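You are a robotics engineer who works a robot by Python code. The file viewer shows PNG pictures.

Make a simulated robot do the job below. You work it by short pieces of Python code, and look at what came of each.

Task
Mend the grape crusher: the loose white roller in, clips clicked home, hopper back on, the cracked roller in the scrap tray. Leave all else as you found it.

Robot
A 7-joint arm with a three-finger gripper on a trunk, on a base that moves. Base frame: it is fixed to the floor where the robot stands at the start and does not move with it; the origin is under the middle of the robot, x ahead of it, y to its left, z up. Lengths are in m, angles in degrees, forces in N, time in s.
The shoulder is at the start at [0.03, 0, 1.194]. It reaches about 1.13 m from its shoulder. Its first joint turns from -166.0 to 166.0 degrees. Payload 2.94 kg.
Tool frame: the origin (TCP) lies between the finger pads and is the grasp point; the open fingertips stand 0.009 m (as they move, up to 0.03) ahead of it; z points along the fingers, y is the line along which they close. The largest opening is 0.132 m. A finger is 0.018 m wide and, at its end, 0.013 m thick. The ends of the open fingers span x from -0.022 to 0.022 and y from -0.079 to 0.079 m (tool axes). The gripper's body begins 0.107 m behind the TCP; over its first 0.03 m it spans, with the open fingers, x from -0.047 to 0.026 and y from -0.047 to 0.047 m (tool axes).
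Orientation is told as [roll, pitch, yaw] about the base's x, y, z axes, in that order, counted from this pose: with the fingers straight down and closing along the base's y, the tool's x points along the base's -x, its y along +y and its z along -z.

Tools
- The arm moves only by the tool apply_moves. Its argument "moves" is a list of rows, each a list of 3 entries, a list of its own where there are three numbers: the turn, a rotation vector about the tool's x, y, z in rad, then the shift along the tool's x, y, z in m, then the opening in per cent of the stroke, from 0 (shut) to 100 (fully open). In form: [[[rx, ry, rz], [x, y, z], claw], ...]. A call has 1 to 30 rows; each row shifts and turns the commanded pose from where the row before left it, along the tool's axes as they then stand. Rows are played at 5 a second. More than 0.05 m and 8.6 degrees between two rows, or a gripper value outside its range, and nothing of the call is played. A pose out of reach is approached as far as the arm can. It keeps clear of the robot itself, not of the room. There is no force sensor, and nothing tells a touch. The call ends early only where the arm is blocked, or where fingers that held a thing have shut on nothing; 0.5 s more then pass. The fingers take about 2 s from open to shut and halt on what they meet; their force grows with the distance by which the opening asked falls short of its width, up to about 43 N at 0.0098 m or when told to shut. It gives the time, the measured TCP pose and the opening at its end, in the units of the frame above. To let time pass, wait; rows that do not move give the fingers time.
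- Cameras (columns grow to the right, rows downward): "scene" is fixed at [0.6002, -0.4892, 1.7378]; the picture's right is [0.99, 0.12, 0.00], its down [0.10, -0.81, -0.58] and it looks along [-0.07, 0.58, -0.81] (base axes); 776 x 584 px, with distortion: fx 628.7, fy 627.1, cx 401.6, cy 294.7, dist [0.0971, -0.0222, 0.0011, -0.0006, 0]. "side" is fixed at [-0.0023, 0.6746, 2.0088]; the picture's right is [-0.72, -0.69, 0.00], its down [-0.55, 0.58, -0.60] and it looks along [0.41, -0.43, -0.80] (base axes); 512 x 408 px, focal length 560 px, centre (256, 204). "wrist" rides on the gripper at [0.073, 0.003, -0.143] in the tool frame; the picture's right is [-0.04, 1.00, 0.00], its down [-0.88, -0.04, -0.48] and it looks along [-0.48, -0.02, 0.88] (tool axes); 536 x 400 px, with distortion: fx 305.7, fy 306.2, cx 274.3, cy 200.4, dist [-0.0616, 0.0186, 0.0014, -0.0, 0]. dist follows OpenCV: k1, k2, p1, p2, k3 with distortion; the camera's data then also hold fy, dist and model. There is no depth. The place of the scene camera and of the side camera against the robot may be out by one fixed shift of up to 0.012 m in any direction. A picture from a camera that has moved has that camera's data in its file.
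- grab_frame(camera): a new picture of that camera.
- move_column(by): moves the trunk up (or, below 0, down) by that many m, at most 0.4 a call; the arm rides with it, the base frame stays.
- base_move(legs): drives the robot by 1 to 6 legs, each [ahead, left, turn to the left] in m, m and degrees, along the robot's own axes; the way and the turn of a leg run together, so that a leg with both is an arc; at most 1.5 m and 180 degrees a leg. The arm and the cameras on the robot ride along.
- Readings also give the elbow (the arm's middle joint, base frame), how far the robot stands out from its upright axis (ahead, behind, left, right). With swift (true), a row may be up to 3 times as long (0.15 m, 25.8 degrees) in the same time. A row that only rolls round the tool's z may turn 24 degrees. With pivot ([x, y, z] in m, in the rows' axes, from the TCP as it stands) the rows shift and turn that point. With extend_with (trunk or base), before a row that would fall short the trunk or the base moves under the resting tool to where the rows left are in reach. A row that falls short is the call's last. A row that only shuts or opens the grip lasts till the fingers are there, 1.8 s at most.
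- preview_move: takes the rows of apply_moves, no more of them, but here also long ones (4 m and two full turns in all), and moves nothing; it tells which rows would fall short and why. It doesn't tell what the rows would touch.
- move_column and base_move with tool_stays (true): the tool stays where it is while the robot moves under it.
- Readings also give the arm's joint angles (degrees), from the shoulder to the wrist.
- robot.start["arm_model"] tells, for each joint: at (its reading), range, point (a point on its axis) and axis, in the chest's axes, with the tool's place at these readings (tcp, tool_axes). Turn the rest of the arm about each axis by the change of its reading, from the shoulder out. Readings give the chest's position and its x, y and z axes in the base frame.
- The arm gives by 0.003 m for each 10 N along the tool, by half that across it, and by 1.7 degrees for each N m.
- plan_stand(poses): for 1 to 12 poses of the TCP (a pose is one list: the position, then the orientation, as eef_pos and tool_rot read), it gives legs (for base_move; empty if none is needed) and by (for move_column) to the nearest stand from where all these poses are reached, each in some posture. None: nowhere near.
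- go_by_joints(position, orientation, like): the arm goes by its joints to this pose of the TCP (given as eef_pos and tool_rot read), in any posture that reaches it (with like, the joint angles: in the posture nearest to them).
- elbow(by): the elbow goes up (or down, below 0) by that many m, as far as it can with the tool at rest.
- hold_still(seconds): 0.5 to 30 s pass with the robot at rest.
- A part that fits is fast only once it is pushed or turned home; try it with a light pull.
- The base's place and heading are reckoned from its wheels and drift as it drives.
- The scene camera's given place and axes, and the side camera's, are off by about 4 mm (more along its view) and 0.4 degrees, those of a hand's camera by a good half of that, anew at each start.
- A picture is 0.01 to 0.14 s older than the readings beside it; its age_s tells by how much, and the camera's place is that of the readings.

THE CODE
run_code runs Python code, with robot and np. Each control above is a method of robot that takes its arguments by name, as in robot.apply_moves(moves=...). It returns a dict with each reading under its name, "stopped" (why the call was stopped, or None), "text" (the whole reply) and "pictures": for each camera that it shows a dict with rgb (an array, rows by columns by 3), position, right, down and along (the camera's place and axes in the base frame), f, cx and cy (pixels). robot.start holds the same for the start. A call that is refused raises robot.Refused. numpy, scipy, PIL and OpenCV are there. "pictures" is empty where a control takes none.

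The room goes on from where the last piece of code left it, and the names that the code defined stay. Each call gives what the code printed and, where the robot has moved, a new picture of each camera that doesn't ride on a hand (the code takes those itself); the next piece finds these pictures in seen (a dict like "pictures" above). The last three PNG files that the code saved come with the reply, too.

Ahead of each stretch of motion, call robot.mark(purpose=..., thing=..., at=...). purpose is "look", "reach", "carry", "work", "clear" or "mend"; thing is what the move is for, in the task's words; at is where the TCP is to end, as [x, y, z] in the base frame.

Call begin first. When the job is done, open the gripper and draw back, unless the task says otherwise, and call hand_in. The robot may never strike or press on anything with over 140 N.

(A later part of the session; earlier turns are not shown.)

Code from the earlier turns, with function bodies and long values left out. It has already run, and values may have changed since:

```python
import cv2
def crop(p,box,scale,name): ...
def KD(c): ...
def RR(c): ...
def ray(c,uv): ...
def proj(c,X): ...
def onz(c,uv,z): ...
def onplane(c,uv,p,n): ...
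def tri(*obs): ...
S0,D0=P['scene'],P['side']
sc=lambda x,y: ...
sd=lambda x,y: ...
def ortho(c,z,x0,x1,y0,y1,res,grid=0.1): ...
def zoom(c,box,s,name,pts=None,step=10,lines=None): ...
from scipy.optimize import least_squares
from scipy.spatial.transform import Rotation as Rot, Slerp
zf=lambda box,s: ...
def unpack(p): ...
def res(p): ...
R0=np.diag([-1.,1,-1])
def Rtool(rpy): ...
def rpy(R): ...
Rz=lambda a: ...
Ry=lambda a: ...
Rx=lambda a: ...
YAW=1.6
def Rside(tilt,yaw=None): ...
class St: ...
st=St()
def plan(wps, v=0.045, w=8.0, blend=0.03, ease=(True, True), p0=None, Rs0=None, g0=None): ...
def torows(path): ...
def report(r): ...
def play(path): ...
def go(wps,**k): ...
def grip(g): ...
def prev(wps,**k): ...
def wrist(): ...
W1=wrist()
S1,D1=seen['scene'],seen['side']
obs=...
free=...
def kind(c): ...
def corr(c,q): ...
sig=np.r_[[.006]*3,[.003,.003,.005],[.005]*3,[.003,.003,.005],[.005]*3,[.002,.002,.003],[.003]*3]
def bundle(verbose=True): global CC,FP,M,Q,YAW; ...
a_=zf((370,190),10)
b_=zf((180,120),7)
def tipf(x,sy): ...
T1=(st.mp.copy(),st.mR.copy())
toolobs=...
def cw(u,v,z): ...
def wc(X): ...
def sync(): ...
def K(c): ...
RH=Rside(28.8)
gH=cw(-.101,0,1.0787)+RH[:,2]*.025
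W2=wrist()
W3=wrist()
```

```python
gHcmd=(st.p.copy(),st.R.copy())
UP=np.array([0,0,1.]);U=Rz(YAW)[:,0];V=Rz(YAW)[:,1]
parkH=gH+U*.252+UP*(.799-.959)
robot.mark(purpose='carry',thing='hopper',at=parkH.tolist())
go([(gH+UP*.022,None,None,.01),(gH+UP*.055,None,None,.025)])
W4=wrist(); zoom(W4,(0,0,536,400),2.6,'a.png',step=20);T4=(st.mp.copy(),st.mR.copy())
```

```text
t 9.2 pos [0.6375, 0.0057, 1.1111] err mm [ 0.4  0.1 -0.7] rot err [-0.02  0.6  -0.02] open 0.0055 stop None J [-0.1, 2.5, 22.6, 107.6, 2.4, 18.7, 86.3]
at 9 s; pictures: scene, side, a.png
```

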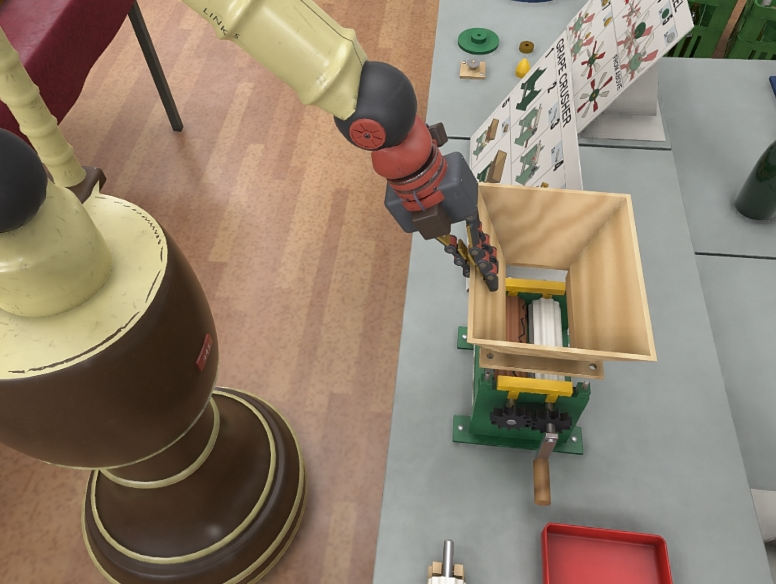

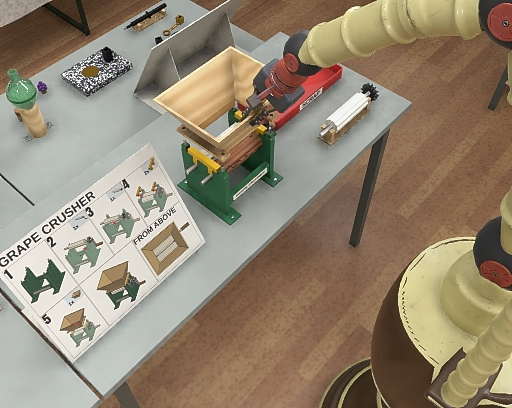

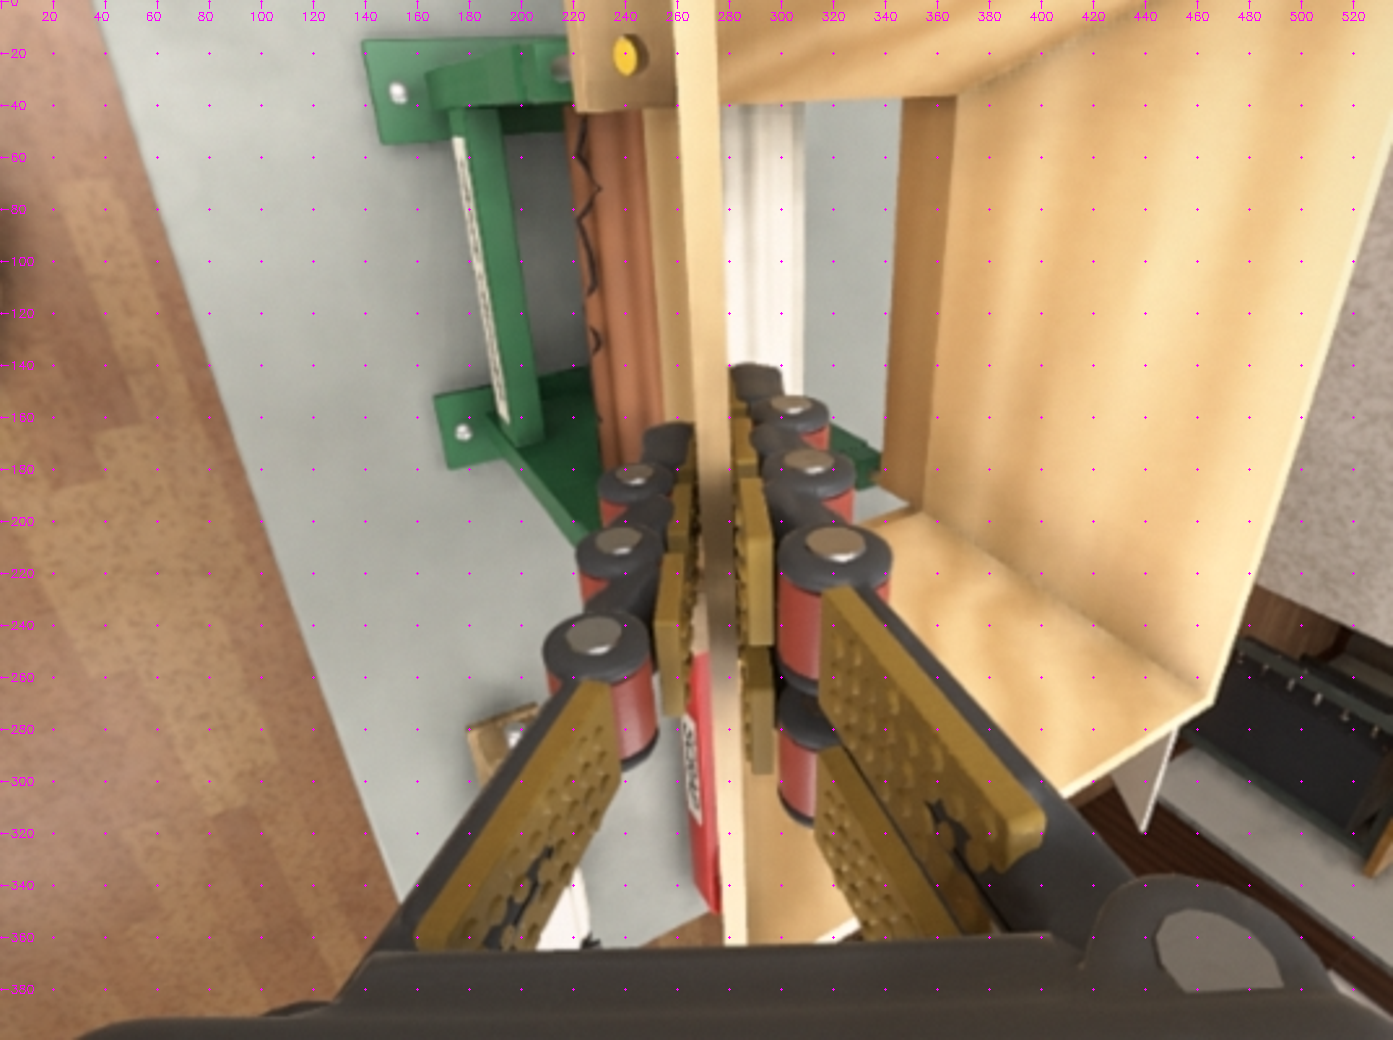

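```python
S4,D4=seen['scene'],seen['side']
def track(c0,uv,c1,guess,h=7,s=8):
    f=4
    def patch(c,uv,h):
        g=np.arange(-h*f,h*f+1)/f;X,Y=np.meshgrid(g+uv[0],g+uv[1])
        return cv2.remap(np.ascontiguousarray(c['rgb']),X.astype(np.float32),Y.astype(np.float32),cv2.INTER_CUBIC)
    m=cv2.matchTemplate(patch(c1,guess,h+s),patch(c0,uv,h),cv2.TM_CCOEFF_NORMED);_,mx,_,l=cv2.minMaxLoc(m)
    return np.array(guess)+np.array(l)/f-s,mx
def fitpose(items,p0,Rr0):
    def res(x):
        R=Rot.from_rotvec(x[3:]).as_matrix()@Rr0
        return np.concatenate([proj(K(c),p0+x[:3]+R@np.array(X))[0]-uv for X,c,uv in items])
    s=least_squares(res,np.zeros(6),loss='soft_l1',f_scale=.7,x_scale=.01)
    print('resid',np.round(s.fun,1));return p0+s.x[:3],Rot.from_rotvec(s.x[3:]).as_matrix()@Rr0
H0=cw(0,0,.97)
def hop(n,sx,sy): return M[n]*[sx,sy,1]-[0,0,.97]
def hopfit(Sn,Wn,p,R,Dn=None,s=8):
    it=[]
    L=[(hop('rim',a,b),S0,Sn) for a in(-1,1) for b in(-1,1)]+[(hop('rim',1,-1),W3,Wn),(hop('thr',1,1),W3,Wn),(np.array([.0449,.0727,-.011]),W3,Wn),(np.array([-.078,.0729,.009]),W3,Wn)]
    if Dn is not None: L+=[(hop('rim',a,b),D0,Dn) for a,b in[(1,1),(1,-1),(-1,1)]]
    for X,c0,c1 in L:
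        uv,m=track(c0,proj(K(c0),H0+Rz(YAW)@X)[0],c1,proj(K(c1),p+R@X)[0],h=5,s=s)
        print(kind(c1),uv,round(m,2))
        if m>.7: it.append((X,c1,uv))
    return fitpose(it,p,R)
hp,hR=hopfit(S4,W4,H0+UP*.052,Rz(YAW),D4)
print(wc(hp),np.degrees(Rot.from_matrix(Rz(-YAW)@hR).as_rotvec()))
zoom(S4,(460,250,620,440),7,'a.png')
zoom(D4,(170,100,290,200),10,'b.png')
```

```text
scene [466.4606 342.6594] 0.94
scene [478.5284 191.1537] 0.86
scene [656.7941 360.6668] 0.98
scene [630.1996 193.8332] 0.99
wrist [463.4031 269.2051] 0.96
wrist [365.1789  36.5846] 0.99
wrist [346.5225  37.4081] 0.99
wrist [222.056   43.1161] 0.97
side [152.9499  98.9834] 0.66
side [229.9394  45.5511] 0.95
side [218.4958 142.3684] 0.82
resid [-0.1  0.  -5.5 -8.4 -0.5  1.4 -0.9  2.2  1.2 -0.8  0.4 -0.  -0.   0.1
  0.7  0.   0.2  0.5 -0.   0.6]
[-0.0035 -0.0009  1.0203] [-0.3874  1.9882  0.0549]
at 9 s; pictures: a.png, b.png
```

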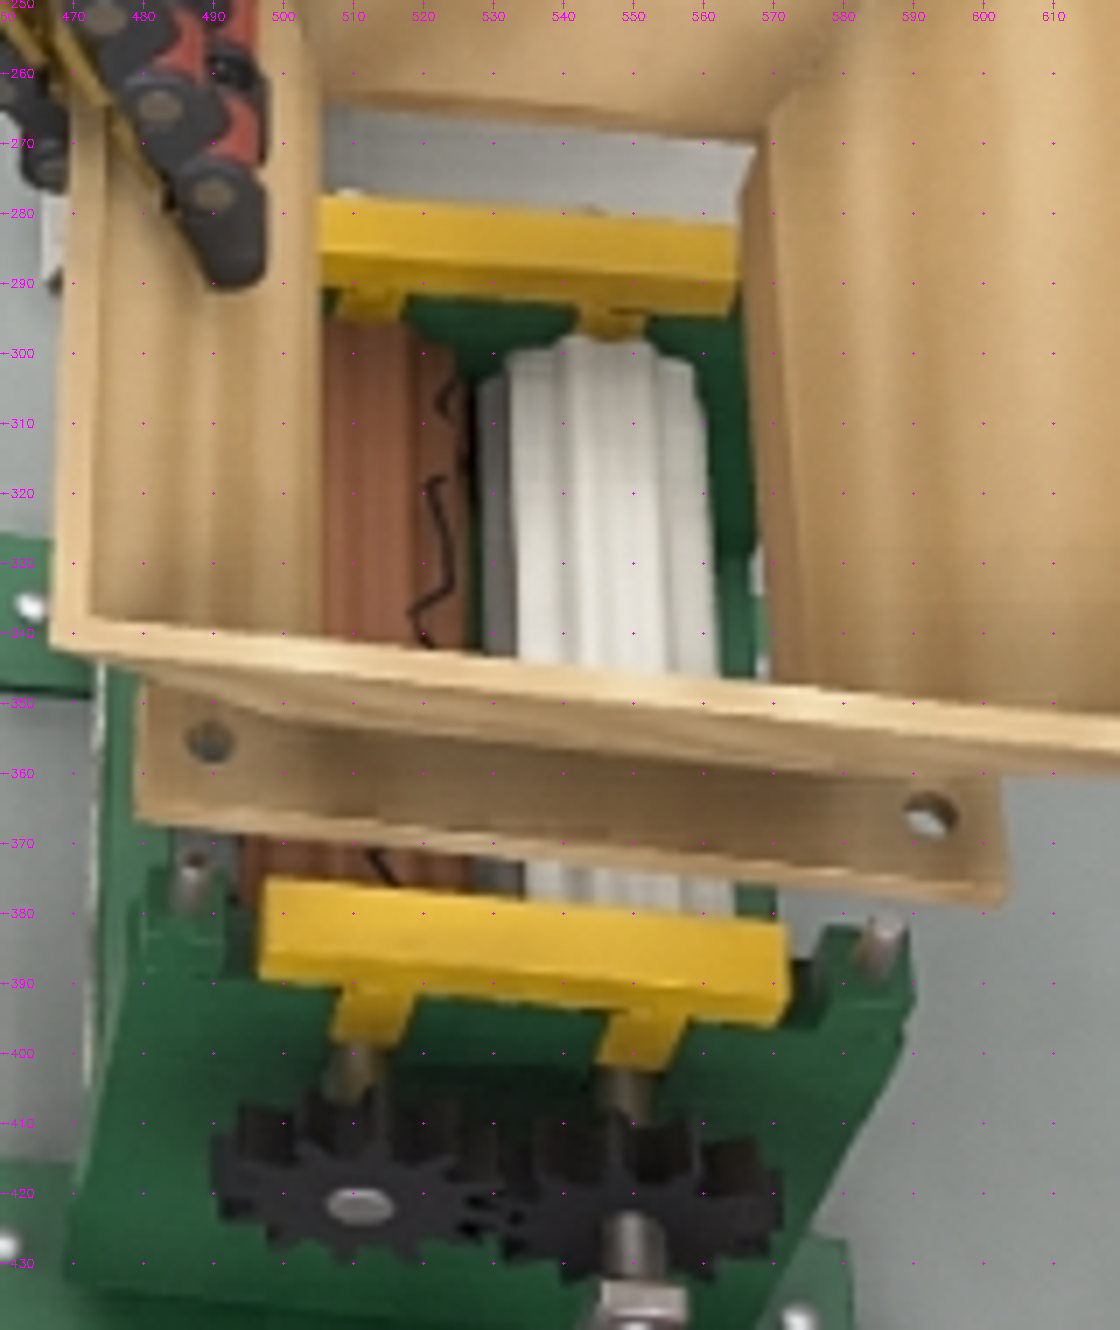

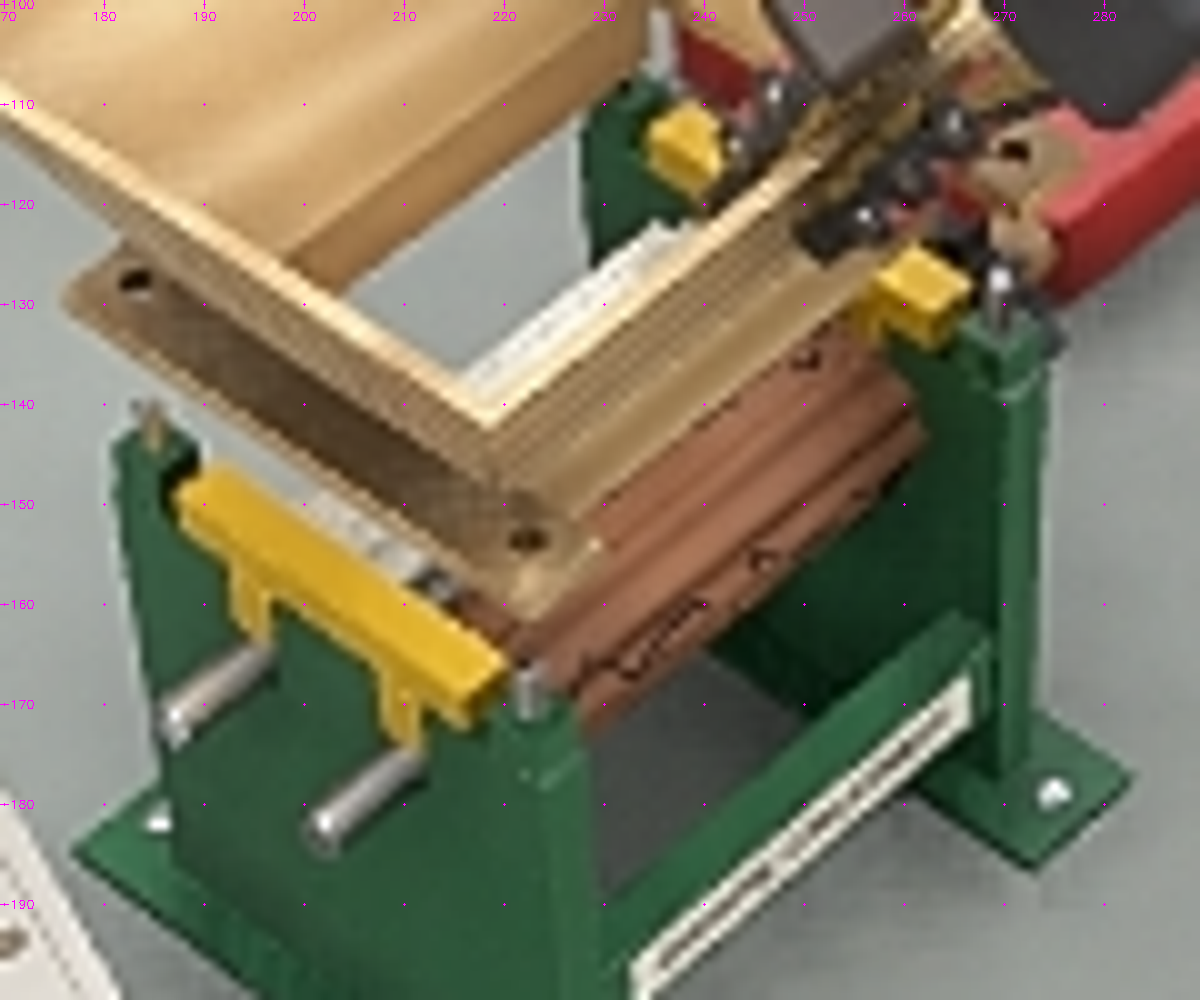

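```python
RH2=Rside(28.8+1.5)
wps=[(gH+U*.10+UP*.07,RH2,None),(gH+U*.252+UP*.06,RH2,None),(parkH+UP*.02,RH2,None,.035),(parkH+UP*.002,RH2,None,.008)]
prev(wps,blend=.04)
go(wps,blend=.04)
W5=wrist(); zoom(W5,(0,0,536,400),2.6,'a.png',step=20);T5=(st.mp.copy(),st.mR.copy())
```

```text
16 rows
every row is in reach
t 12.8 pos [0.8895, 0.0138, 0.9002] err mm [0.5 1.  1.4] rot err [ 0.11 -0.3   0.18] open 0.0055 stop None J [-0.7, 47.4, 20.3, 66.0, 2.4, 15.5, 86.9]
at 13 s; pictures: scene, side, a.png
```

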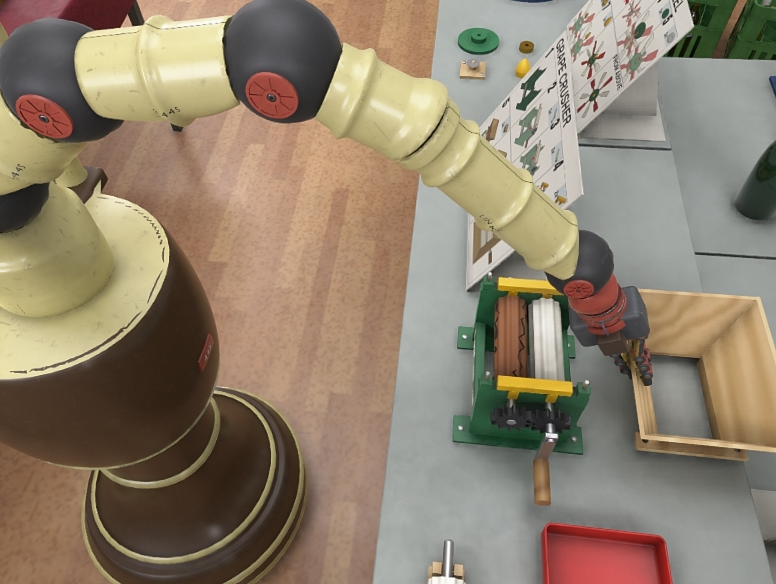

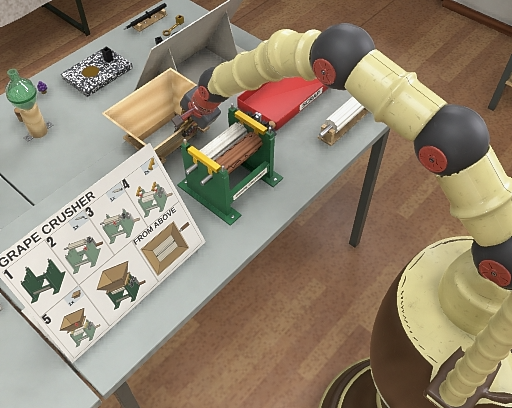

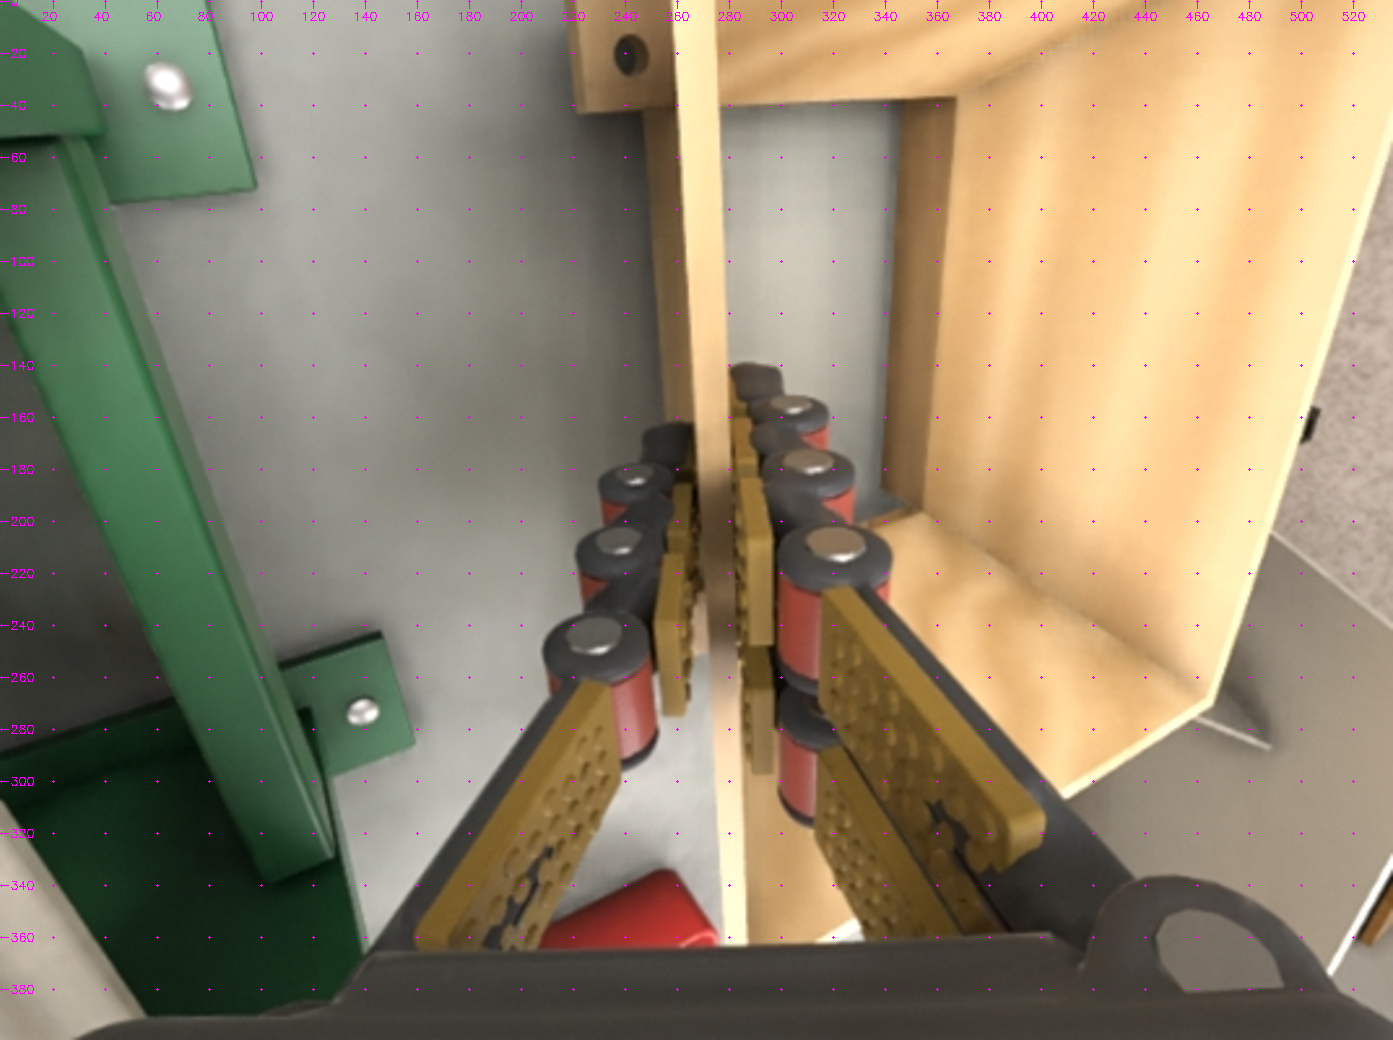

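```python
S5,D5=seen['scene'],seen['side']
f26=zf((0,0),2.6)
obs+=[('bolt',1,1,W5,f26(167,86)),('bolt',1,-1,W5,f26(363,711)),('foot',1,-1,W5,f26(415,744)),
('bolt',-1,1,W2,f26(412,89)),('bolt',-1,-1,W2,f26(483,467)),('foot',-1,1,W2,f26(374,30)),('pin',-1,1,W2,f26(650,53)),('pin',-1,-1,W2,f26(689,640)),('rim',1,-1,W2,f26(1222,711)),
('bolt',-1,1,W4,f26(398,92)),('bolt',-1,-1,W4,f26(464,432)),('foot',-1,1,W4,f26(363,41))]
bundle()
zoom(S5,(460,265,620,445),7,'a.png')
zoom(D5,(170,95,290,200),10,'b.png')
zoom(W5,(0,0,180,330),4,'c.png')
```

```text
Q [[ 0.0015 -0.0051 -0.    ]
 [-0.0026 -0.0006 -0.0037]
 [-0.0005 -0.0006 -0.003 ]
 [-0.0016 -0.0011  0.0098]
 [-0.0005 -0.0004 -0.0059]
 [ 0.0003 -0.0025  0.0027]
 [-0.0004 -0.003  -0.0041]]
C [0.728  0.0075 0.    ] 1.3307412579841187
bolt [0.0884 0.0852 0.8041]
fl [0.0785 0.0989 0.9723]
foot [0.0998 0.107  0.8016]
pin [0.0647 0.0858 0.9858]
rim [0.1046 0.128  1.0773]
rin [0.0981 0.1213 1.0773]
thr [0.0448 0.0733 0.9796]
crA [ 0.6207 -0.2963  0.8453]
crB [ 0.6494 -0.2952  0.8445]
gearN [ 0.7051 -0.1173  0.9271]
hend [ 0.7595 -0.1968  0.8523]
lab1 [ 0.7651 -0.3257  0.8305]
lab2 [ 0.7684 -0.4367  0.8296]
shaftend [ 0.6339 -0.261   0.8436]
tip45 [0.0097 0.0305 0.0302]
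[(('pin', 'wrist'), array([ 4.6, -1.7])), (('foot', 'wrist'), array([-3.7,  2. ])), (('pin', 'wrist'), array([-3.3,  0.8])), (('pin', 'wrist'), array([-2. , -1.4])), (('rim', 'wrist'), array([-4.2, -1.5]))]
sd [0.001  0.0003 0.0013 0.0002 0.0003 0.0022]
at 13 s; pictures: a.png, b.png, c.png
```

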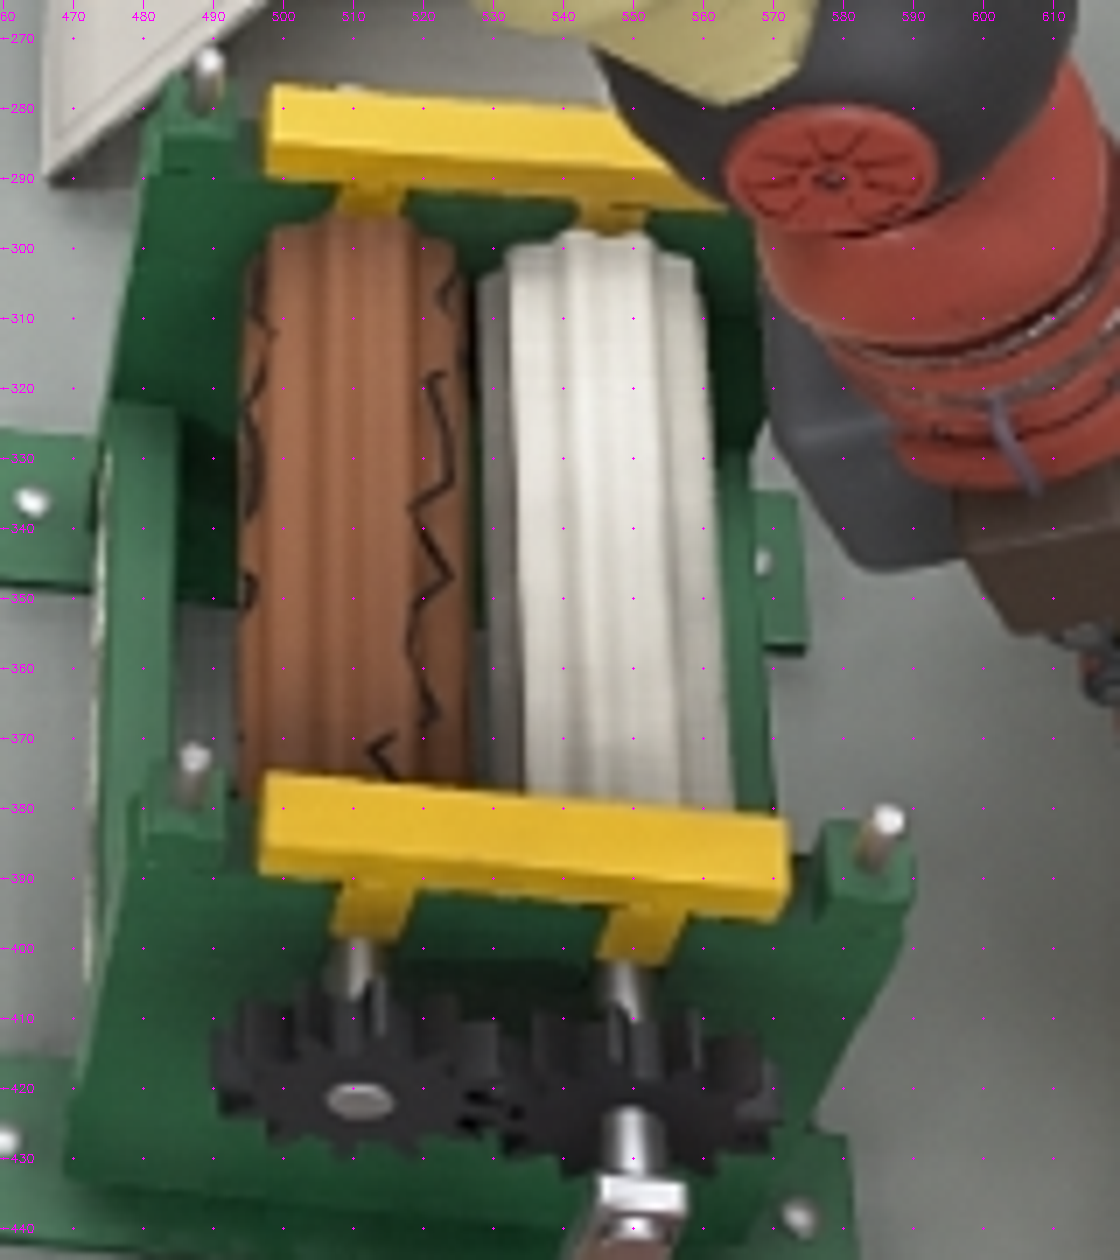

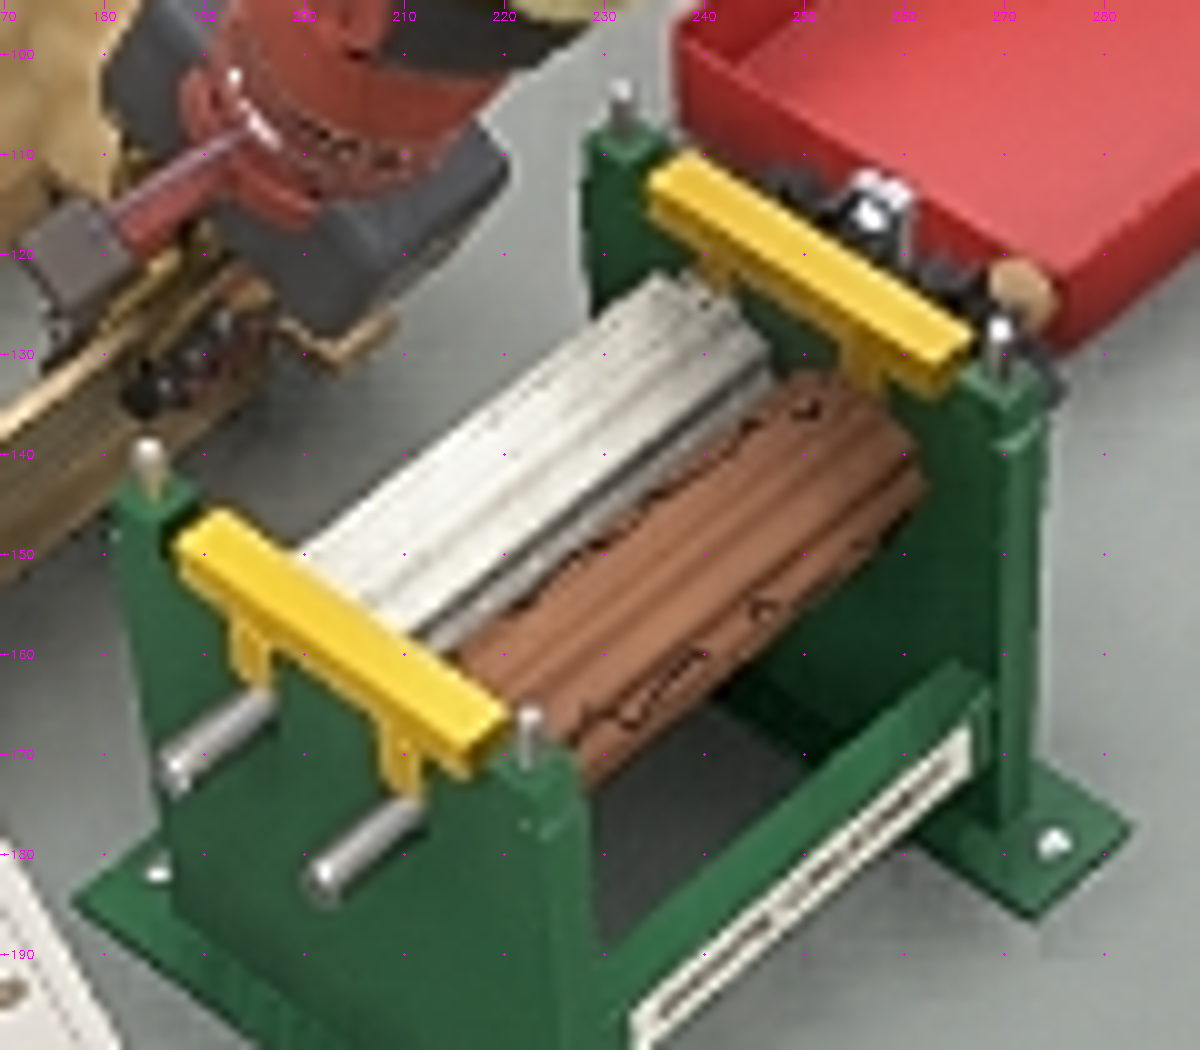

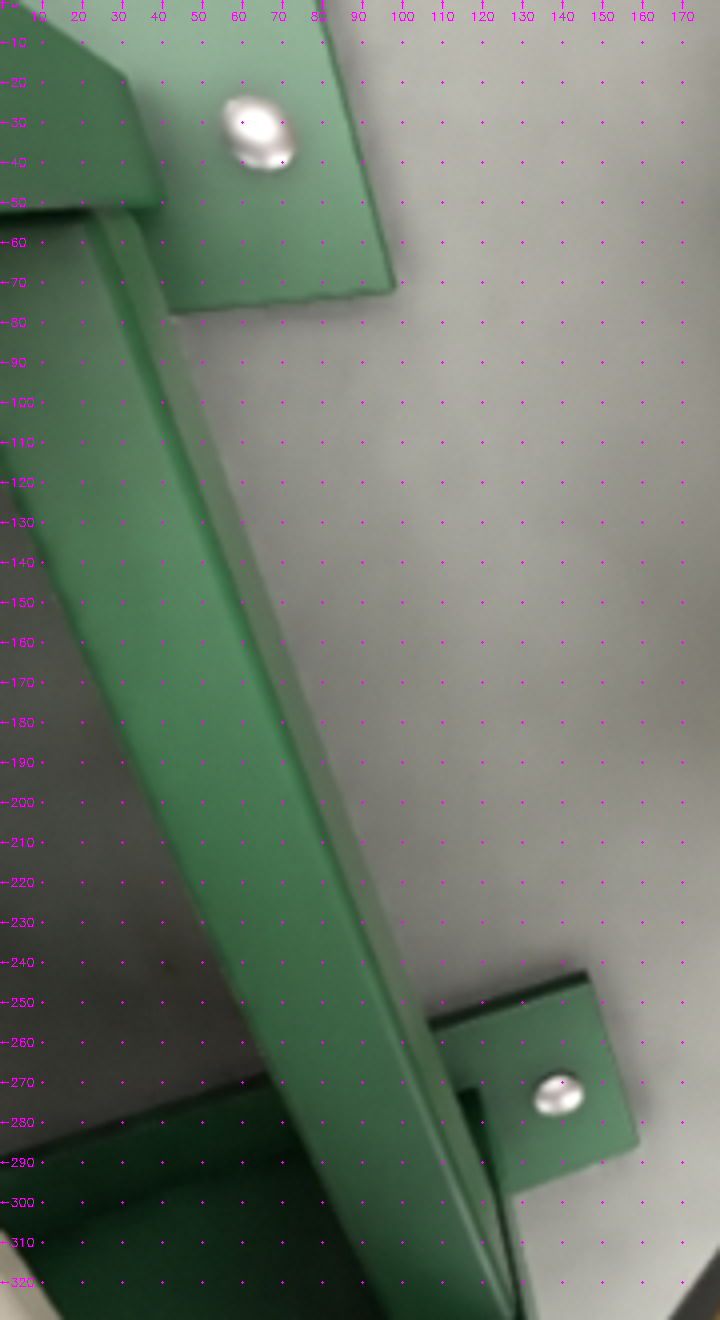

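```python
go([(parkH-UP*.002,Rside(29.3),None,.004)])
W6=wrist();T6=(st.mp.copy(),st.mR.copy())
print(track(W5,(366,37),W6,(366,37)),track(W5,(366,37),W3,(366,37)))
a_=zf((460,265),7);b_=zf((170,95),10)
obs=[o for o in obs if o[0]!='pin']
obs+=[('pin',-1,1,S5,a_(208,60)),('pin',-1,-1,S5,a_(196,757)),('pin',1,-1,S5,a_(888,820)),('pin',1,-1,D5,b_(622,89)),('pin',-1,-1,D5,b_(1000,328)),('pin',1,1,D5,b_(147,449)),('pin',-1,1,D5,b_(531,717)),
('clip',-1,1,S5,a_(273,86)),('clip',-1,-1,S5,a_(264,843)),('clip',1,-1,S5,a_(791,891)),('clip',-1,1,D5,b_(470,741)),('clip',1,1,D5,b_(174,540)),('clip',1,-1,D5,b_(688,152)),('clip',-1,-1,D5,b_(972,336)),
('clipi',-1,1,S5,a_(271,142)),('clipi',-1,-1,S5,a_(267,772)),('clipi',1,-1,S5,a_(787,818)),('clipi',-1,1,D5,b_(512,711)),('clipi',1,1,D5,b_(217,509)),('clipi',1,-1,D5,b_(647,180)),('clipi',-1,-1,D5,b_(933,365))]
def bundle(verbose=True):
    global Q,M,CC,YAW,PF,XB
    names=sorted({o[0] for o in obs});fn=sorted({o[0] for o in free});tn=sorted({o[0] for o in toolobs})
    ws=sorted({id(o[3]) for o in obs if kind(o[3])=='wrist'}|{id(o[1]) for o in free if kind(o[1])=='wrist'})
    f0=[tri(*[(c,uv) for m,c,uv in free if m==n])[0] for n in fn];nn=24+3*len(names+fn+tn)
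    def un(p): return {n:p[24+3*i:27+3*i].copy() for i,n in enumerate(names+fn+tn)}
    def res(p):
        q=p[:21];d=un(p);R=Rz(np.degrees(p[23]));r=[];cache={};pf=p[nn:].reshape(-1,6)
        def cc(c):
            if id(c) not in cache:
                c2=corr(c,q)
                if id(c) in ws:
                    e=pf[ws.index(id(c))];E=Rot.from_rotvec(e[3:]).as_matrix();piv=c2['position']+c2['along']*.16
                    c2['position']=piv+E@(c2['position']-piv)+e[:3]
                    for k in('right','down','along'):c2[k]=E@c2[k]
                cache[id(c)]=c2
            return cache[id(c)]
        for n,sx,sy,c,uv in obs: r+=list((proj(cc(c),R@(d[n]*[sx,sy,1])+[p[21],p[22],0])[0]-uv)/(.6 if kind(c)=='wrist' else .4))
        for n,c,uv in free: r+=list((proj(cc(c),d[n])[0]-uv)/.6)
        for n,sg,c,uv,tp,tR in toolobs: r+=list((proj(corr(c,q),tp+tR@(sg(d[n])))[0]-uv)/.7)
        return np.r_[r,q/sig,(d['rin'][2]-d['rim'][2])*1e4,(d['clip'][2]-d['clipi'][2])*1e4,(pf/np.array([.0005]*3+[.003]*3)).ravel()]
    s=least_squares(res,np.r_[np.zeros(21),.727,.013,.026,np.ravel([M.get(n,[.08,.09,.95]) for n in names]),np.ravel(f0),[0.01,0.03,0.02]*len(tn),np.zeros(6*len(ws))],loss='soft_l1',f_scale=2,x_scale=.01)
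    Q=s.x[:21];M=un(s.x);CC=np.r_[s.x[21:23],0];YAW=np.degrees(s.x[23]);PF=s.x[nn:].reshape(-1,6)
    if verbose:
        print('Q',Q.reshape(-1,3));print('C',CC,YAW);print(PF)
        for k,v in M.items():print(k,v)
        allo=[(o[0],kind(o[3])) for o in obs]+[(o[0],kind(o[1])) for o in free]+[(o[0],kind(o[2])) for o in toolobs]
        print([(a,np.round(s.fun[2*i:2*i+2],1)) for i,a in enumerate(allo) if np.abs(s.fun[2*i:2*i+2]).max()>2])
        cov=np.linalg.pinv(s.jac.T@s.jac);print('sd',np.sqrt(np.diag(cov))[21:27])
bundle()
```

```text
t 13.5 pos [0.8885, 0.0133, 0.9001] err mm [-0.5  0.5  5.3] rot err [ 0.11 -0.5   0.17] open 0.0055 stop None J [-0.7, 48.0, 19.8, 65.2, 1.7, 16.9, 87.8]
(array([366.25,  37.  ]), 0.998305082321167) (array([370.  ,  36.75]), 0.9921532273292542)
Q [[ 0.0008 -0.0053  0.0011]
 [-0.0019 -0.0011 -0.0047]
 [-0.0007  0.0015 -0.0007]
 [-0.0008 -0.0007  0.0095]
 [-0.001  -0.0005 -0.004 ]
 [ 0.0008 -0.001   0.0002]
 [-0.001  -0.0008 -0.0013]]
C [0.7262 0.0076 0.    ] 1.5165196513035792
[[-0.0002 -0.0004 -0.0005 -0.0013  0.003  -0.0004]
 [-0.0002  0.0004 -0.0001  0.0018  0.0003 -0.0012]
 [ 0.0001 -0.0001  0.0005 -0.001  -0.002   0.0006]
 [ 0.0002  0.0001  0.      0.001  -0.0019 -0.0003]
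 [-0.0001 -0.0001 -0.     -0.0001  0.0008  0.0002]]
bolt [0.0885 0.0852 0.8066]
clip [0.0499 0.0925 0.9735]
clipi [0.05   0.0773 0.9735]
fl [0.0782 0.0989 0.9752]
foot [0.0997 0.1069 0.8041]
pin [0.0651 0.085  0.9906]
rim [0.1044 0.128  1.0798]
rin [0.098  0.1214 1.0798]
thr [0.0449 0.073  0.9827]
crA [ 0.6197 -0.2967  0.8485]
crB [ 0.6484 -0.2955  0.8479]
gearN [ 0.7037 -0.1174  0.9292]
hend [ 0.7582 -0.1967  0.8547]
lab1 [ 0.7641 -0.3259  0.8333]
lab2 [ 0.7676 -0.4368  0.8327]
shaftend [ 0.6328 -0.2614  0.8466]
tip45 [0.0097 0.0305 0.0273]
[]
sd [0.0012 0.0005 0.0019 0.0003 0.0003 0.0025]
at 13 s; pictures: scene, side
```

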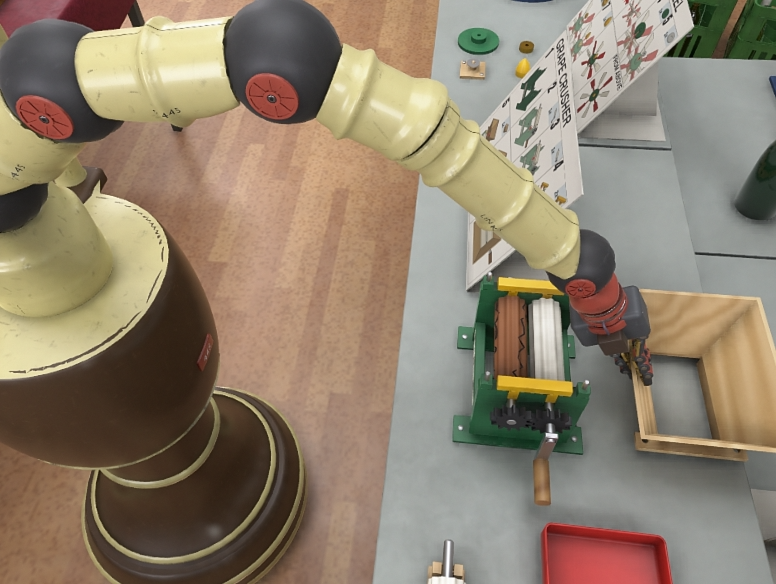

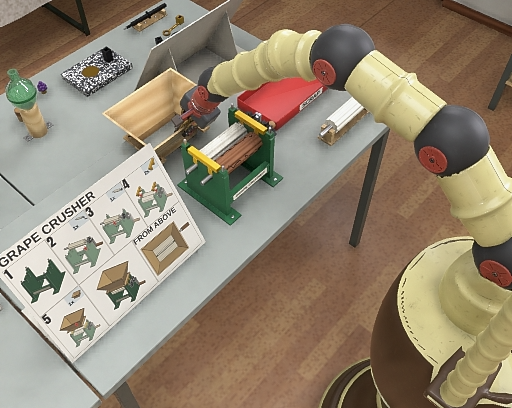

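```python
U=Rz(YAW)[:,0];V=Rz(YAW)[:,1]
RC=Rz(YAW)@R0
pH=st.p+UP*.004
robot.mark(purpose='clear',thing='hopper',at=(pH-st.R[:,2]*.09).tolist())
go([(pH,None,None,.004)]);grip(26)
W7=wrist();T7=(st.mp.copy(),st.mR.copy());S7=robot.grab_frame(camera='scene')['pictures']['scene']
cA=cw(0,-.085,.9905);cB=cw(0,.085,.9905)
robot.mark(purpose='reach',thing='clip',at=cA.tolist())
wps=[(pH-st.R[:,2]*.085,None,None),(np.array([.80,-.01,1.07]),Rz(YAW)@Ry(-20)@Rz(-65)@R0,30),(cA+UP*.045,RC,32)]
prev(wps);go(wps)
W8=wrist(); zoom(W8,(0,0,536,400),2.6,'a.png',step=20);T8=(st.mp.copy(),st.mR.copy())
zoom(W7,(0,0,536,400),2,'b.png',step=20)
```

```text
t 14.3 pos [0.8887, 0.0131, 0.9002] err mm [-0.3  0.3  1.4] rot err [ 0.11 -0.4  -0.03] open 0.0055 stop None J [-0.8, 47.9, 19.8, 65.3, 1.3, 16.9, 88.3]
t 15.2 pos [0.8884, 0.0127, 0.8983] err mm [-0.6 -0.1 -0.5] rot err [-0.    0.1   0.07] open 0.0341 stop None J [-0.8, 48.2, 19.6, 65.0, 0.9, 17.6, 88.7]
17 rows
every row is in reach
t 19.1 pos [0.729, -0.0772, 1.0376] err mm [0.6 0.2 2.1] rot err [0.3  0.11 0.18] open 0.0408 stop None J [6.5, 34.0, 15.5, 72.3, 0.2, 57.9, -8.3]
at 19 s; pictures: scene, side, a.png, b.png
```

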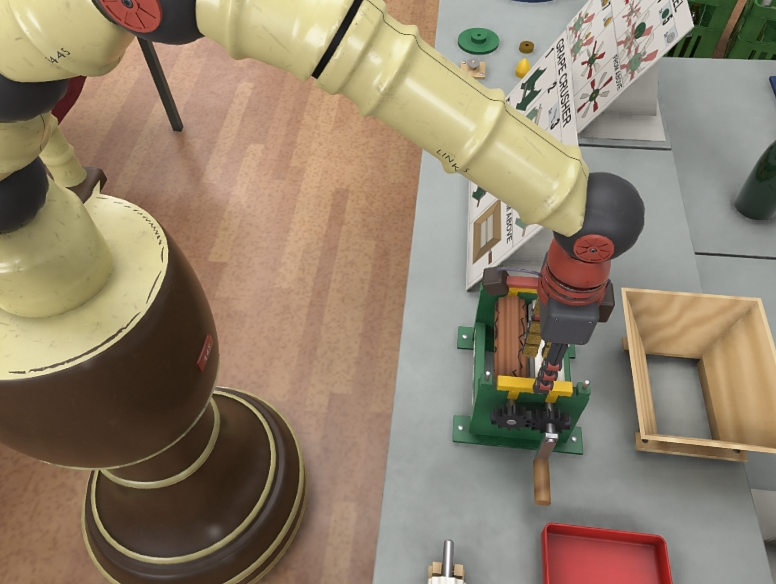

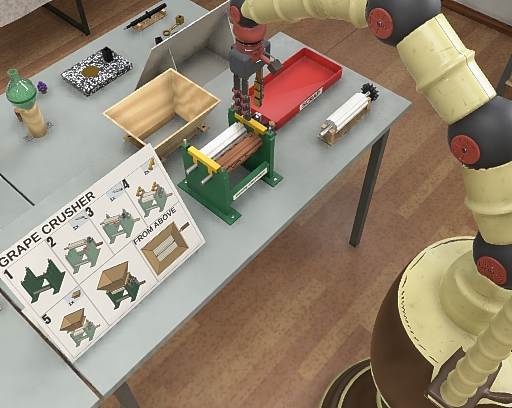

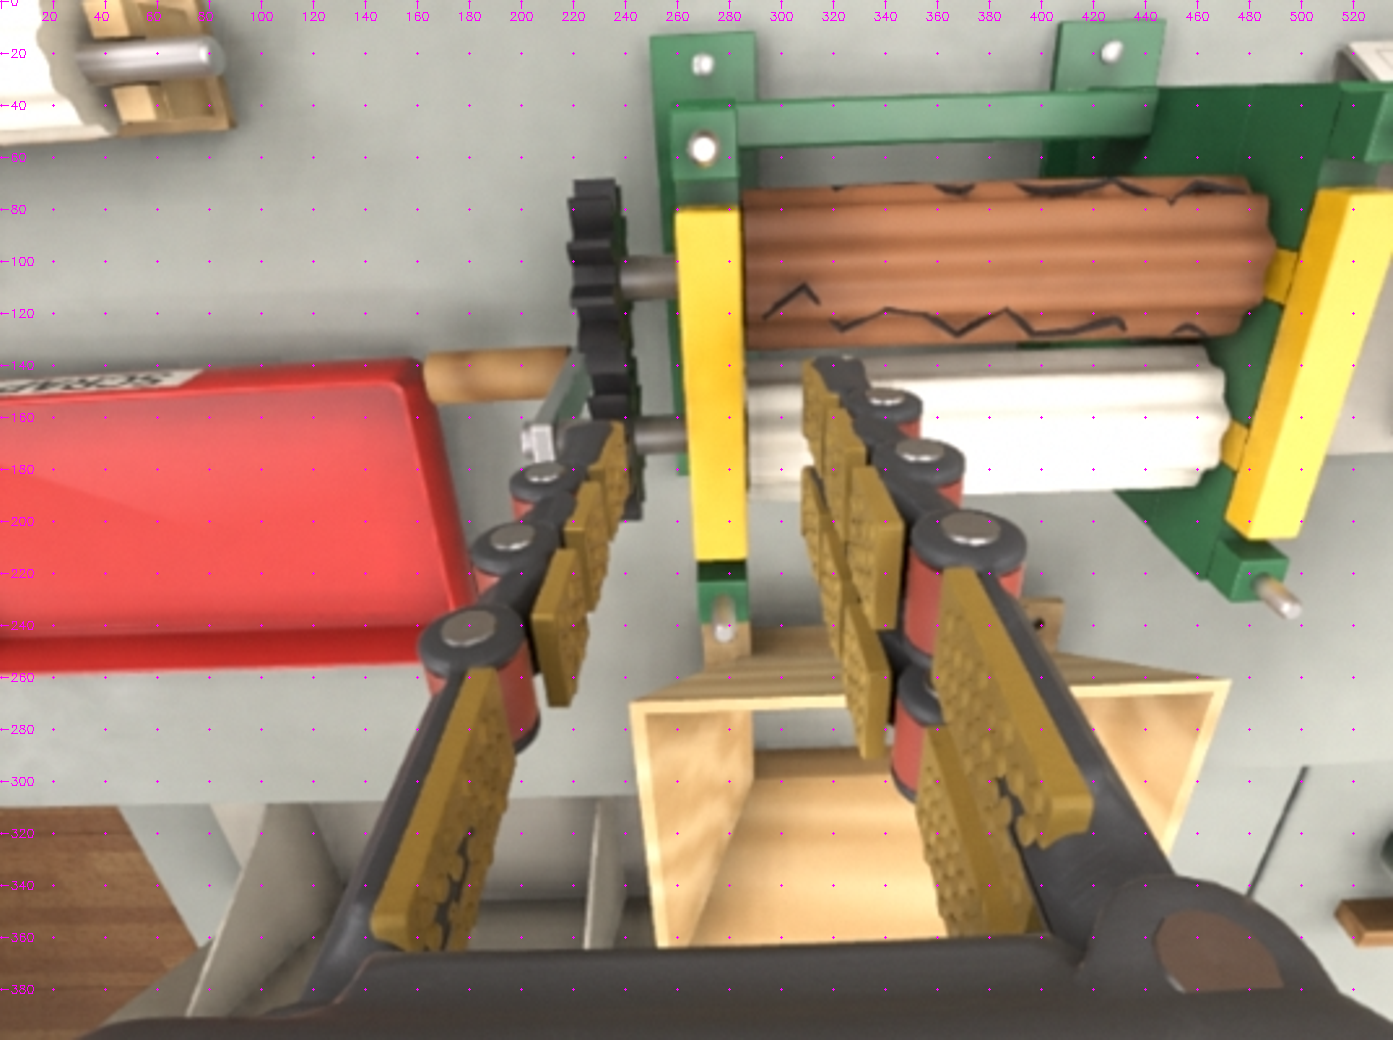

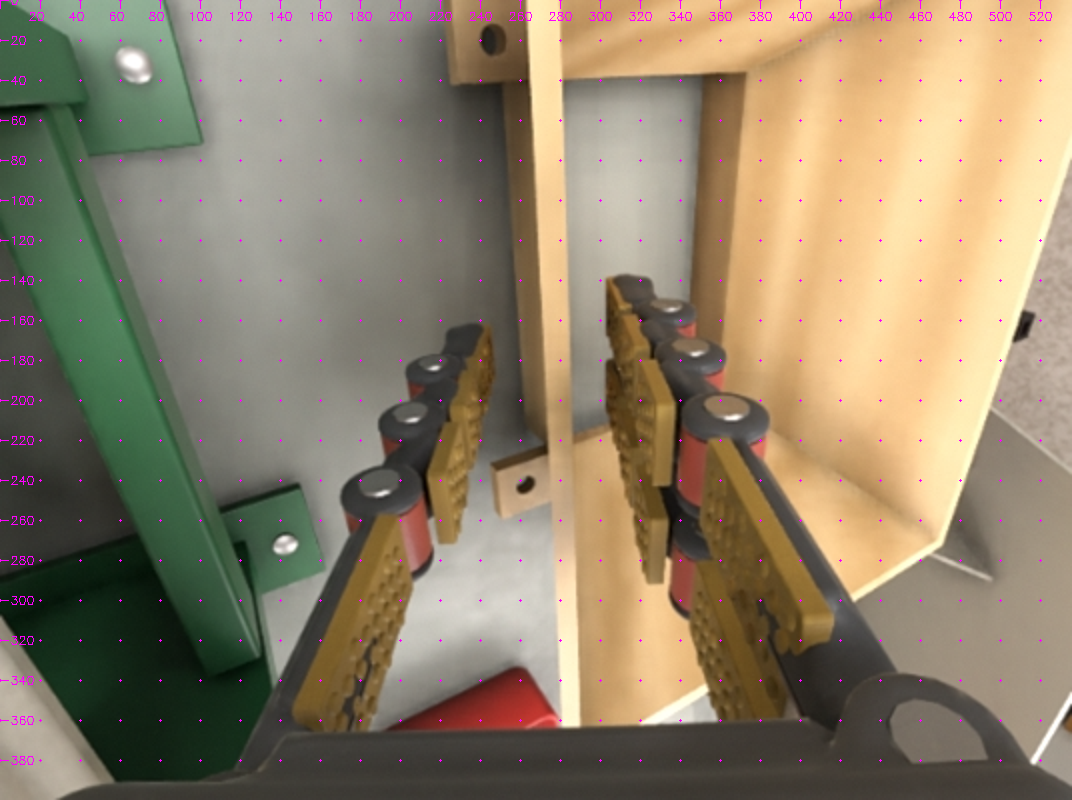

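```python
S8,D8=seen['scene'],seen['side']
zoom(W8,(190,0,340,260),5.5,'a.png')
zoom(W8,(390,0,536,260),5.5,'b.png')
zoom(S8,(470,300,610,440),9,'c.png')
```

```text
at 19 s; pictures: a.png, b.png, c.png
```

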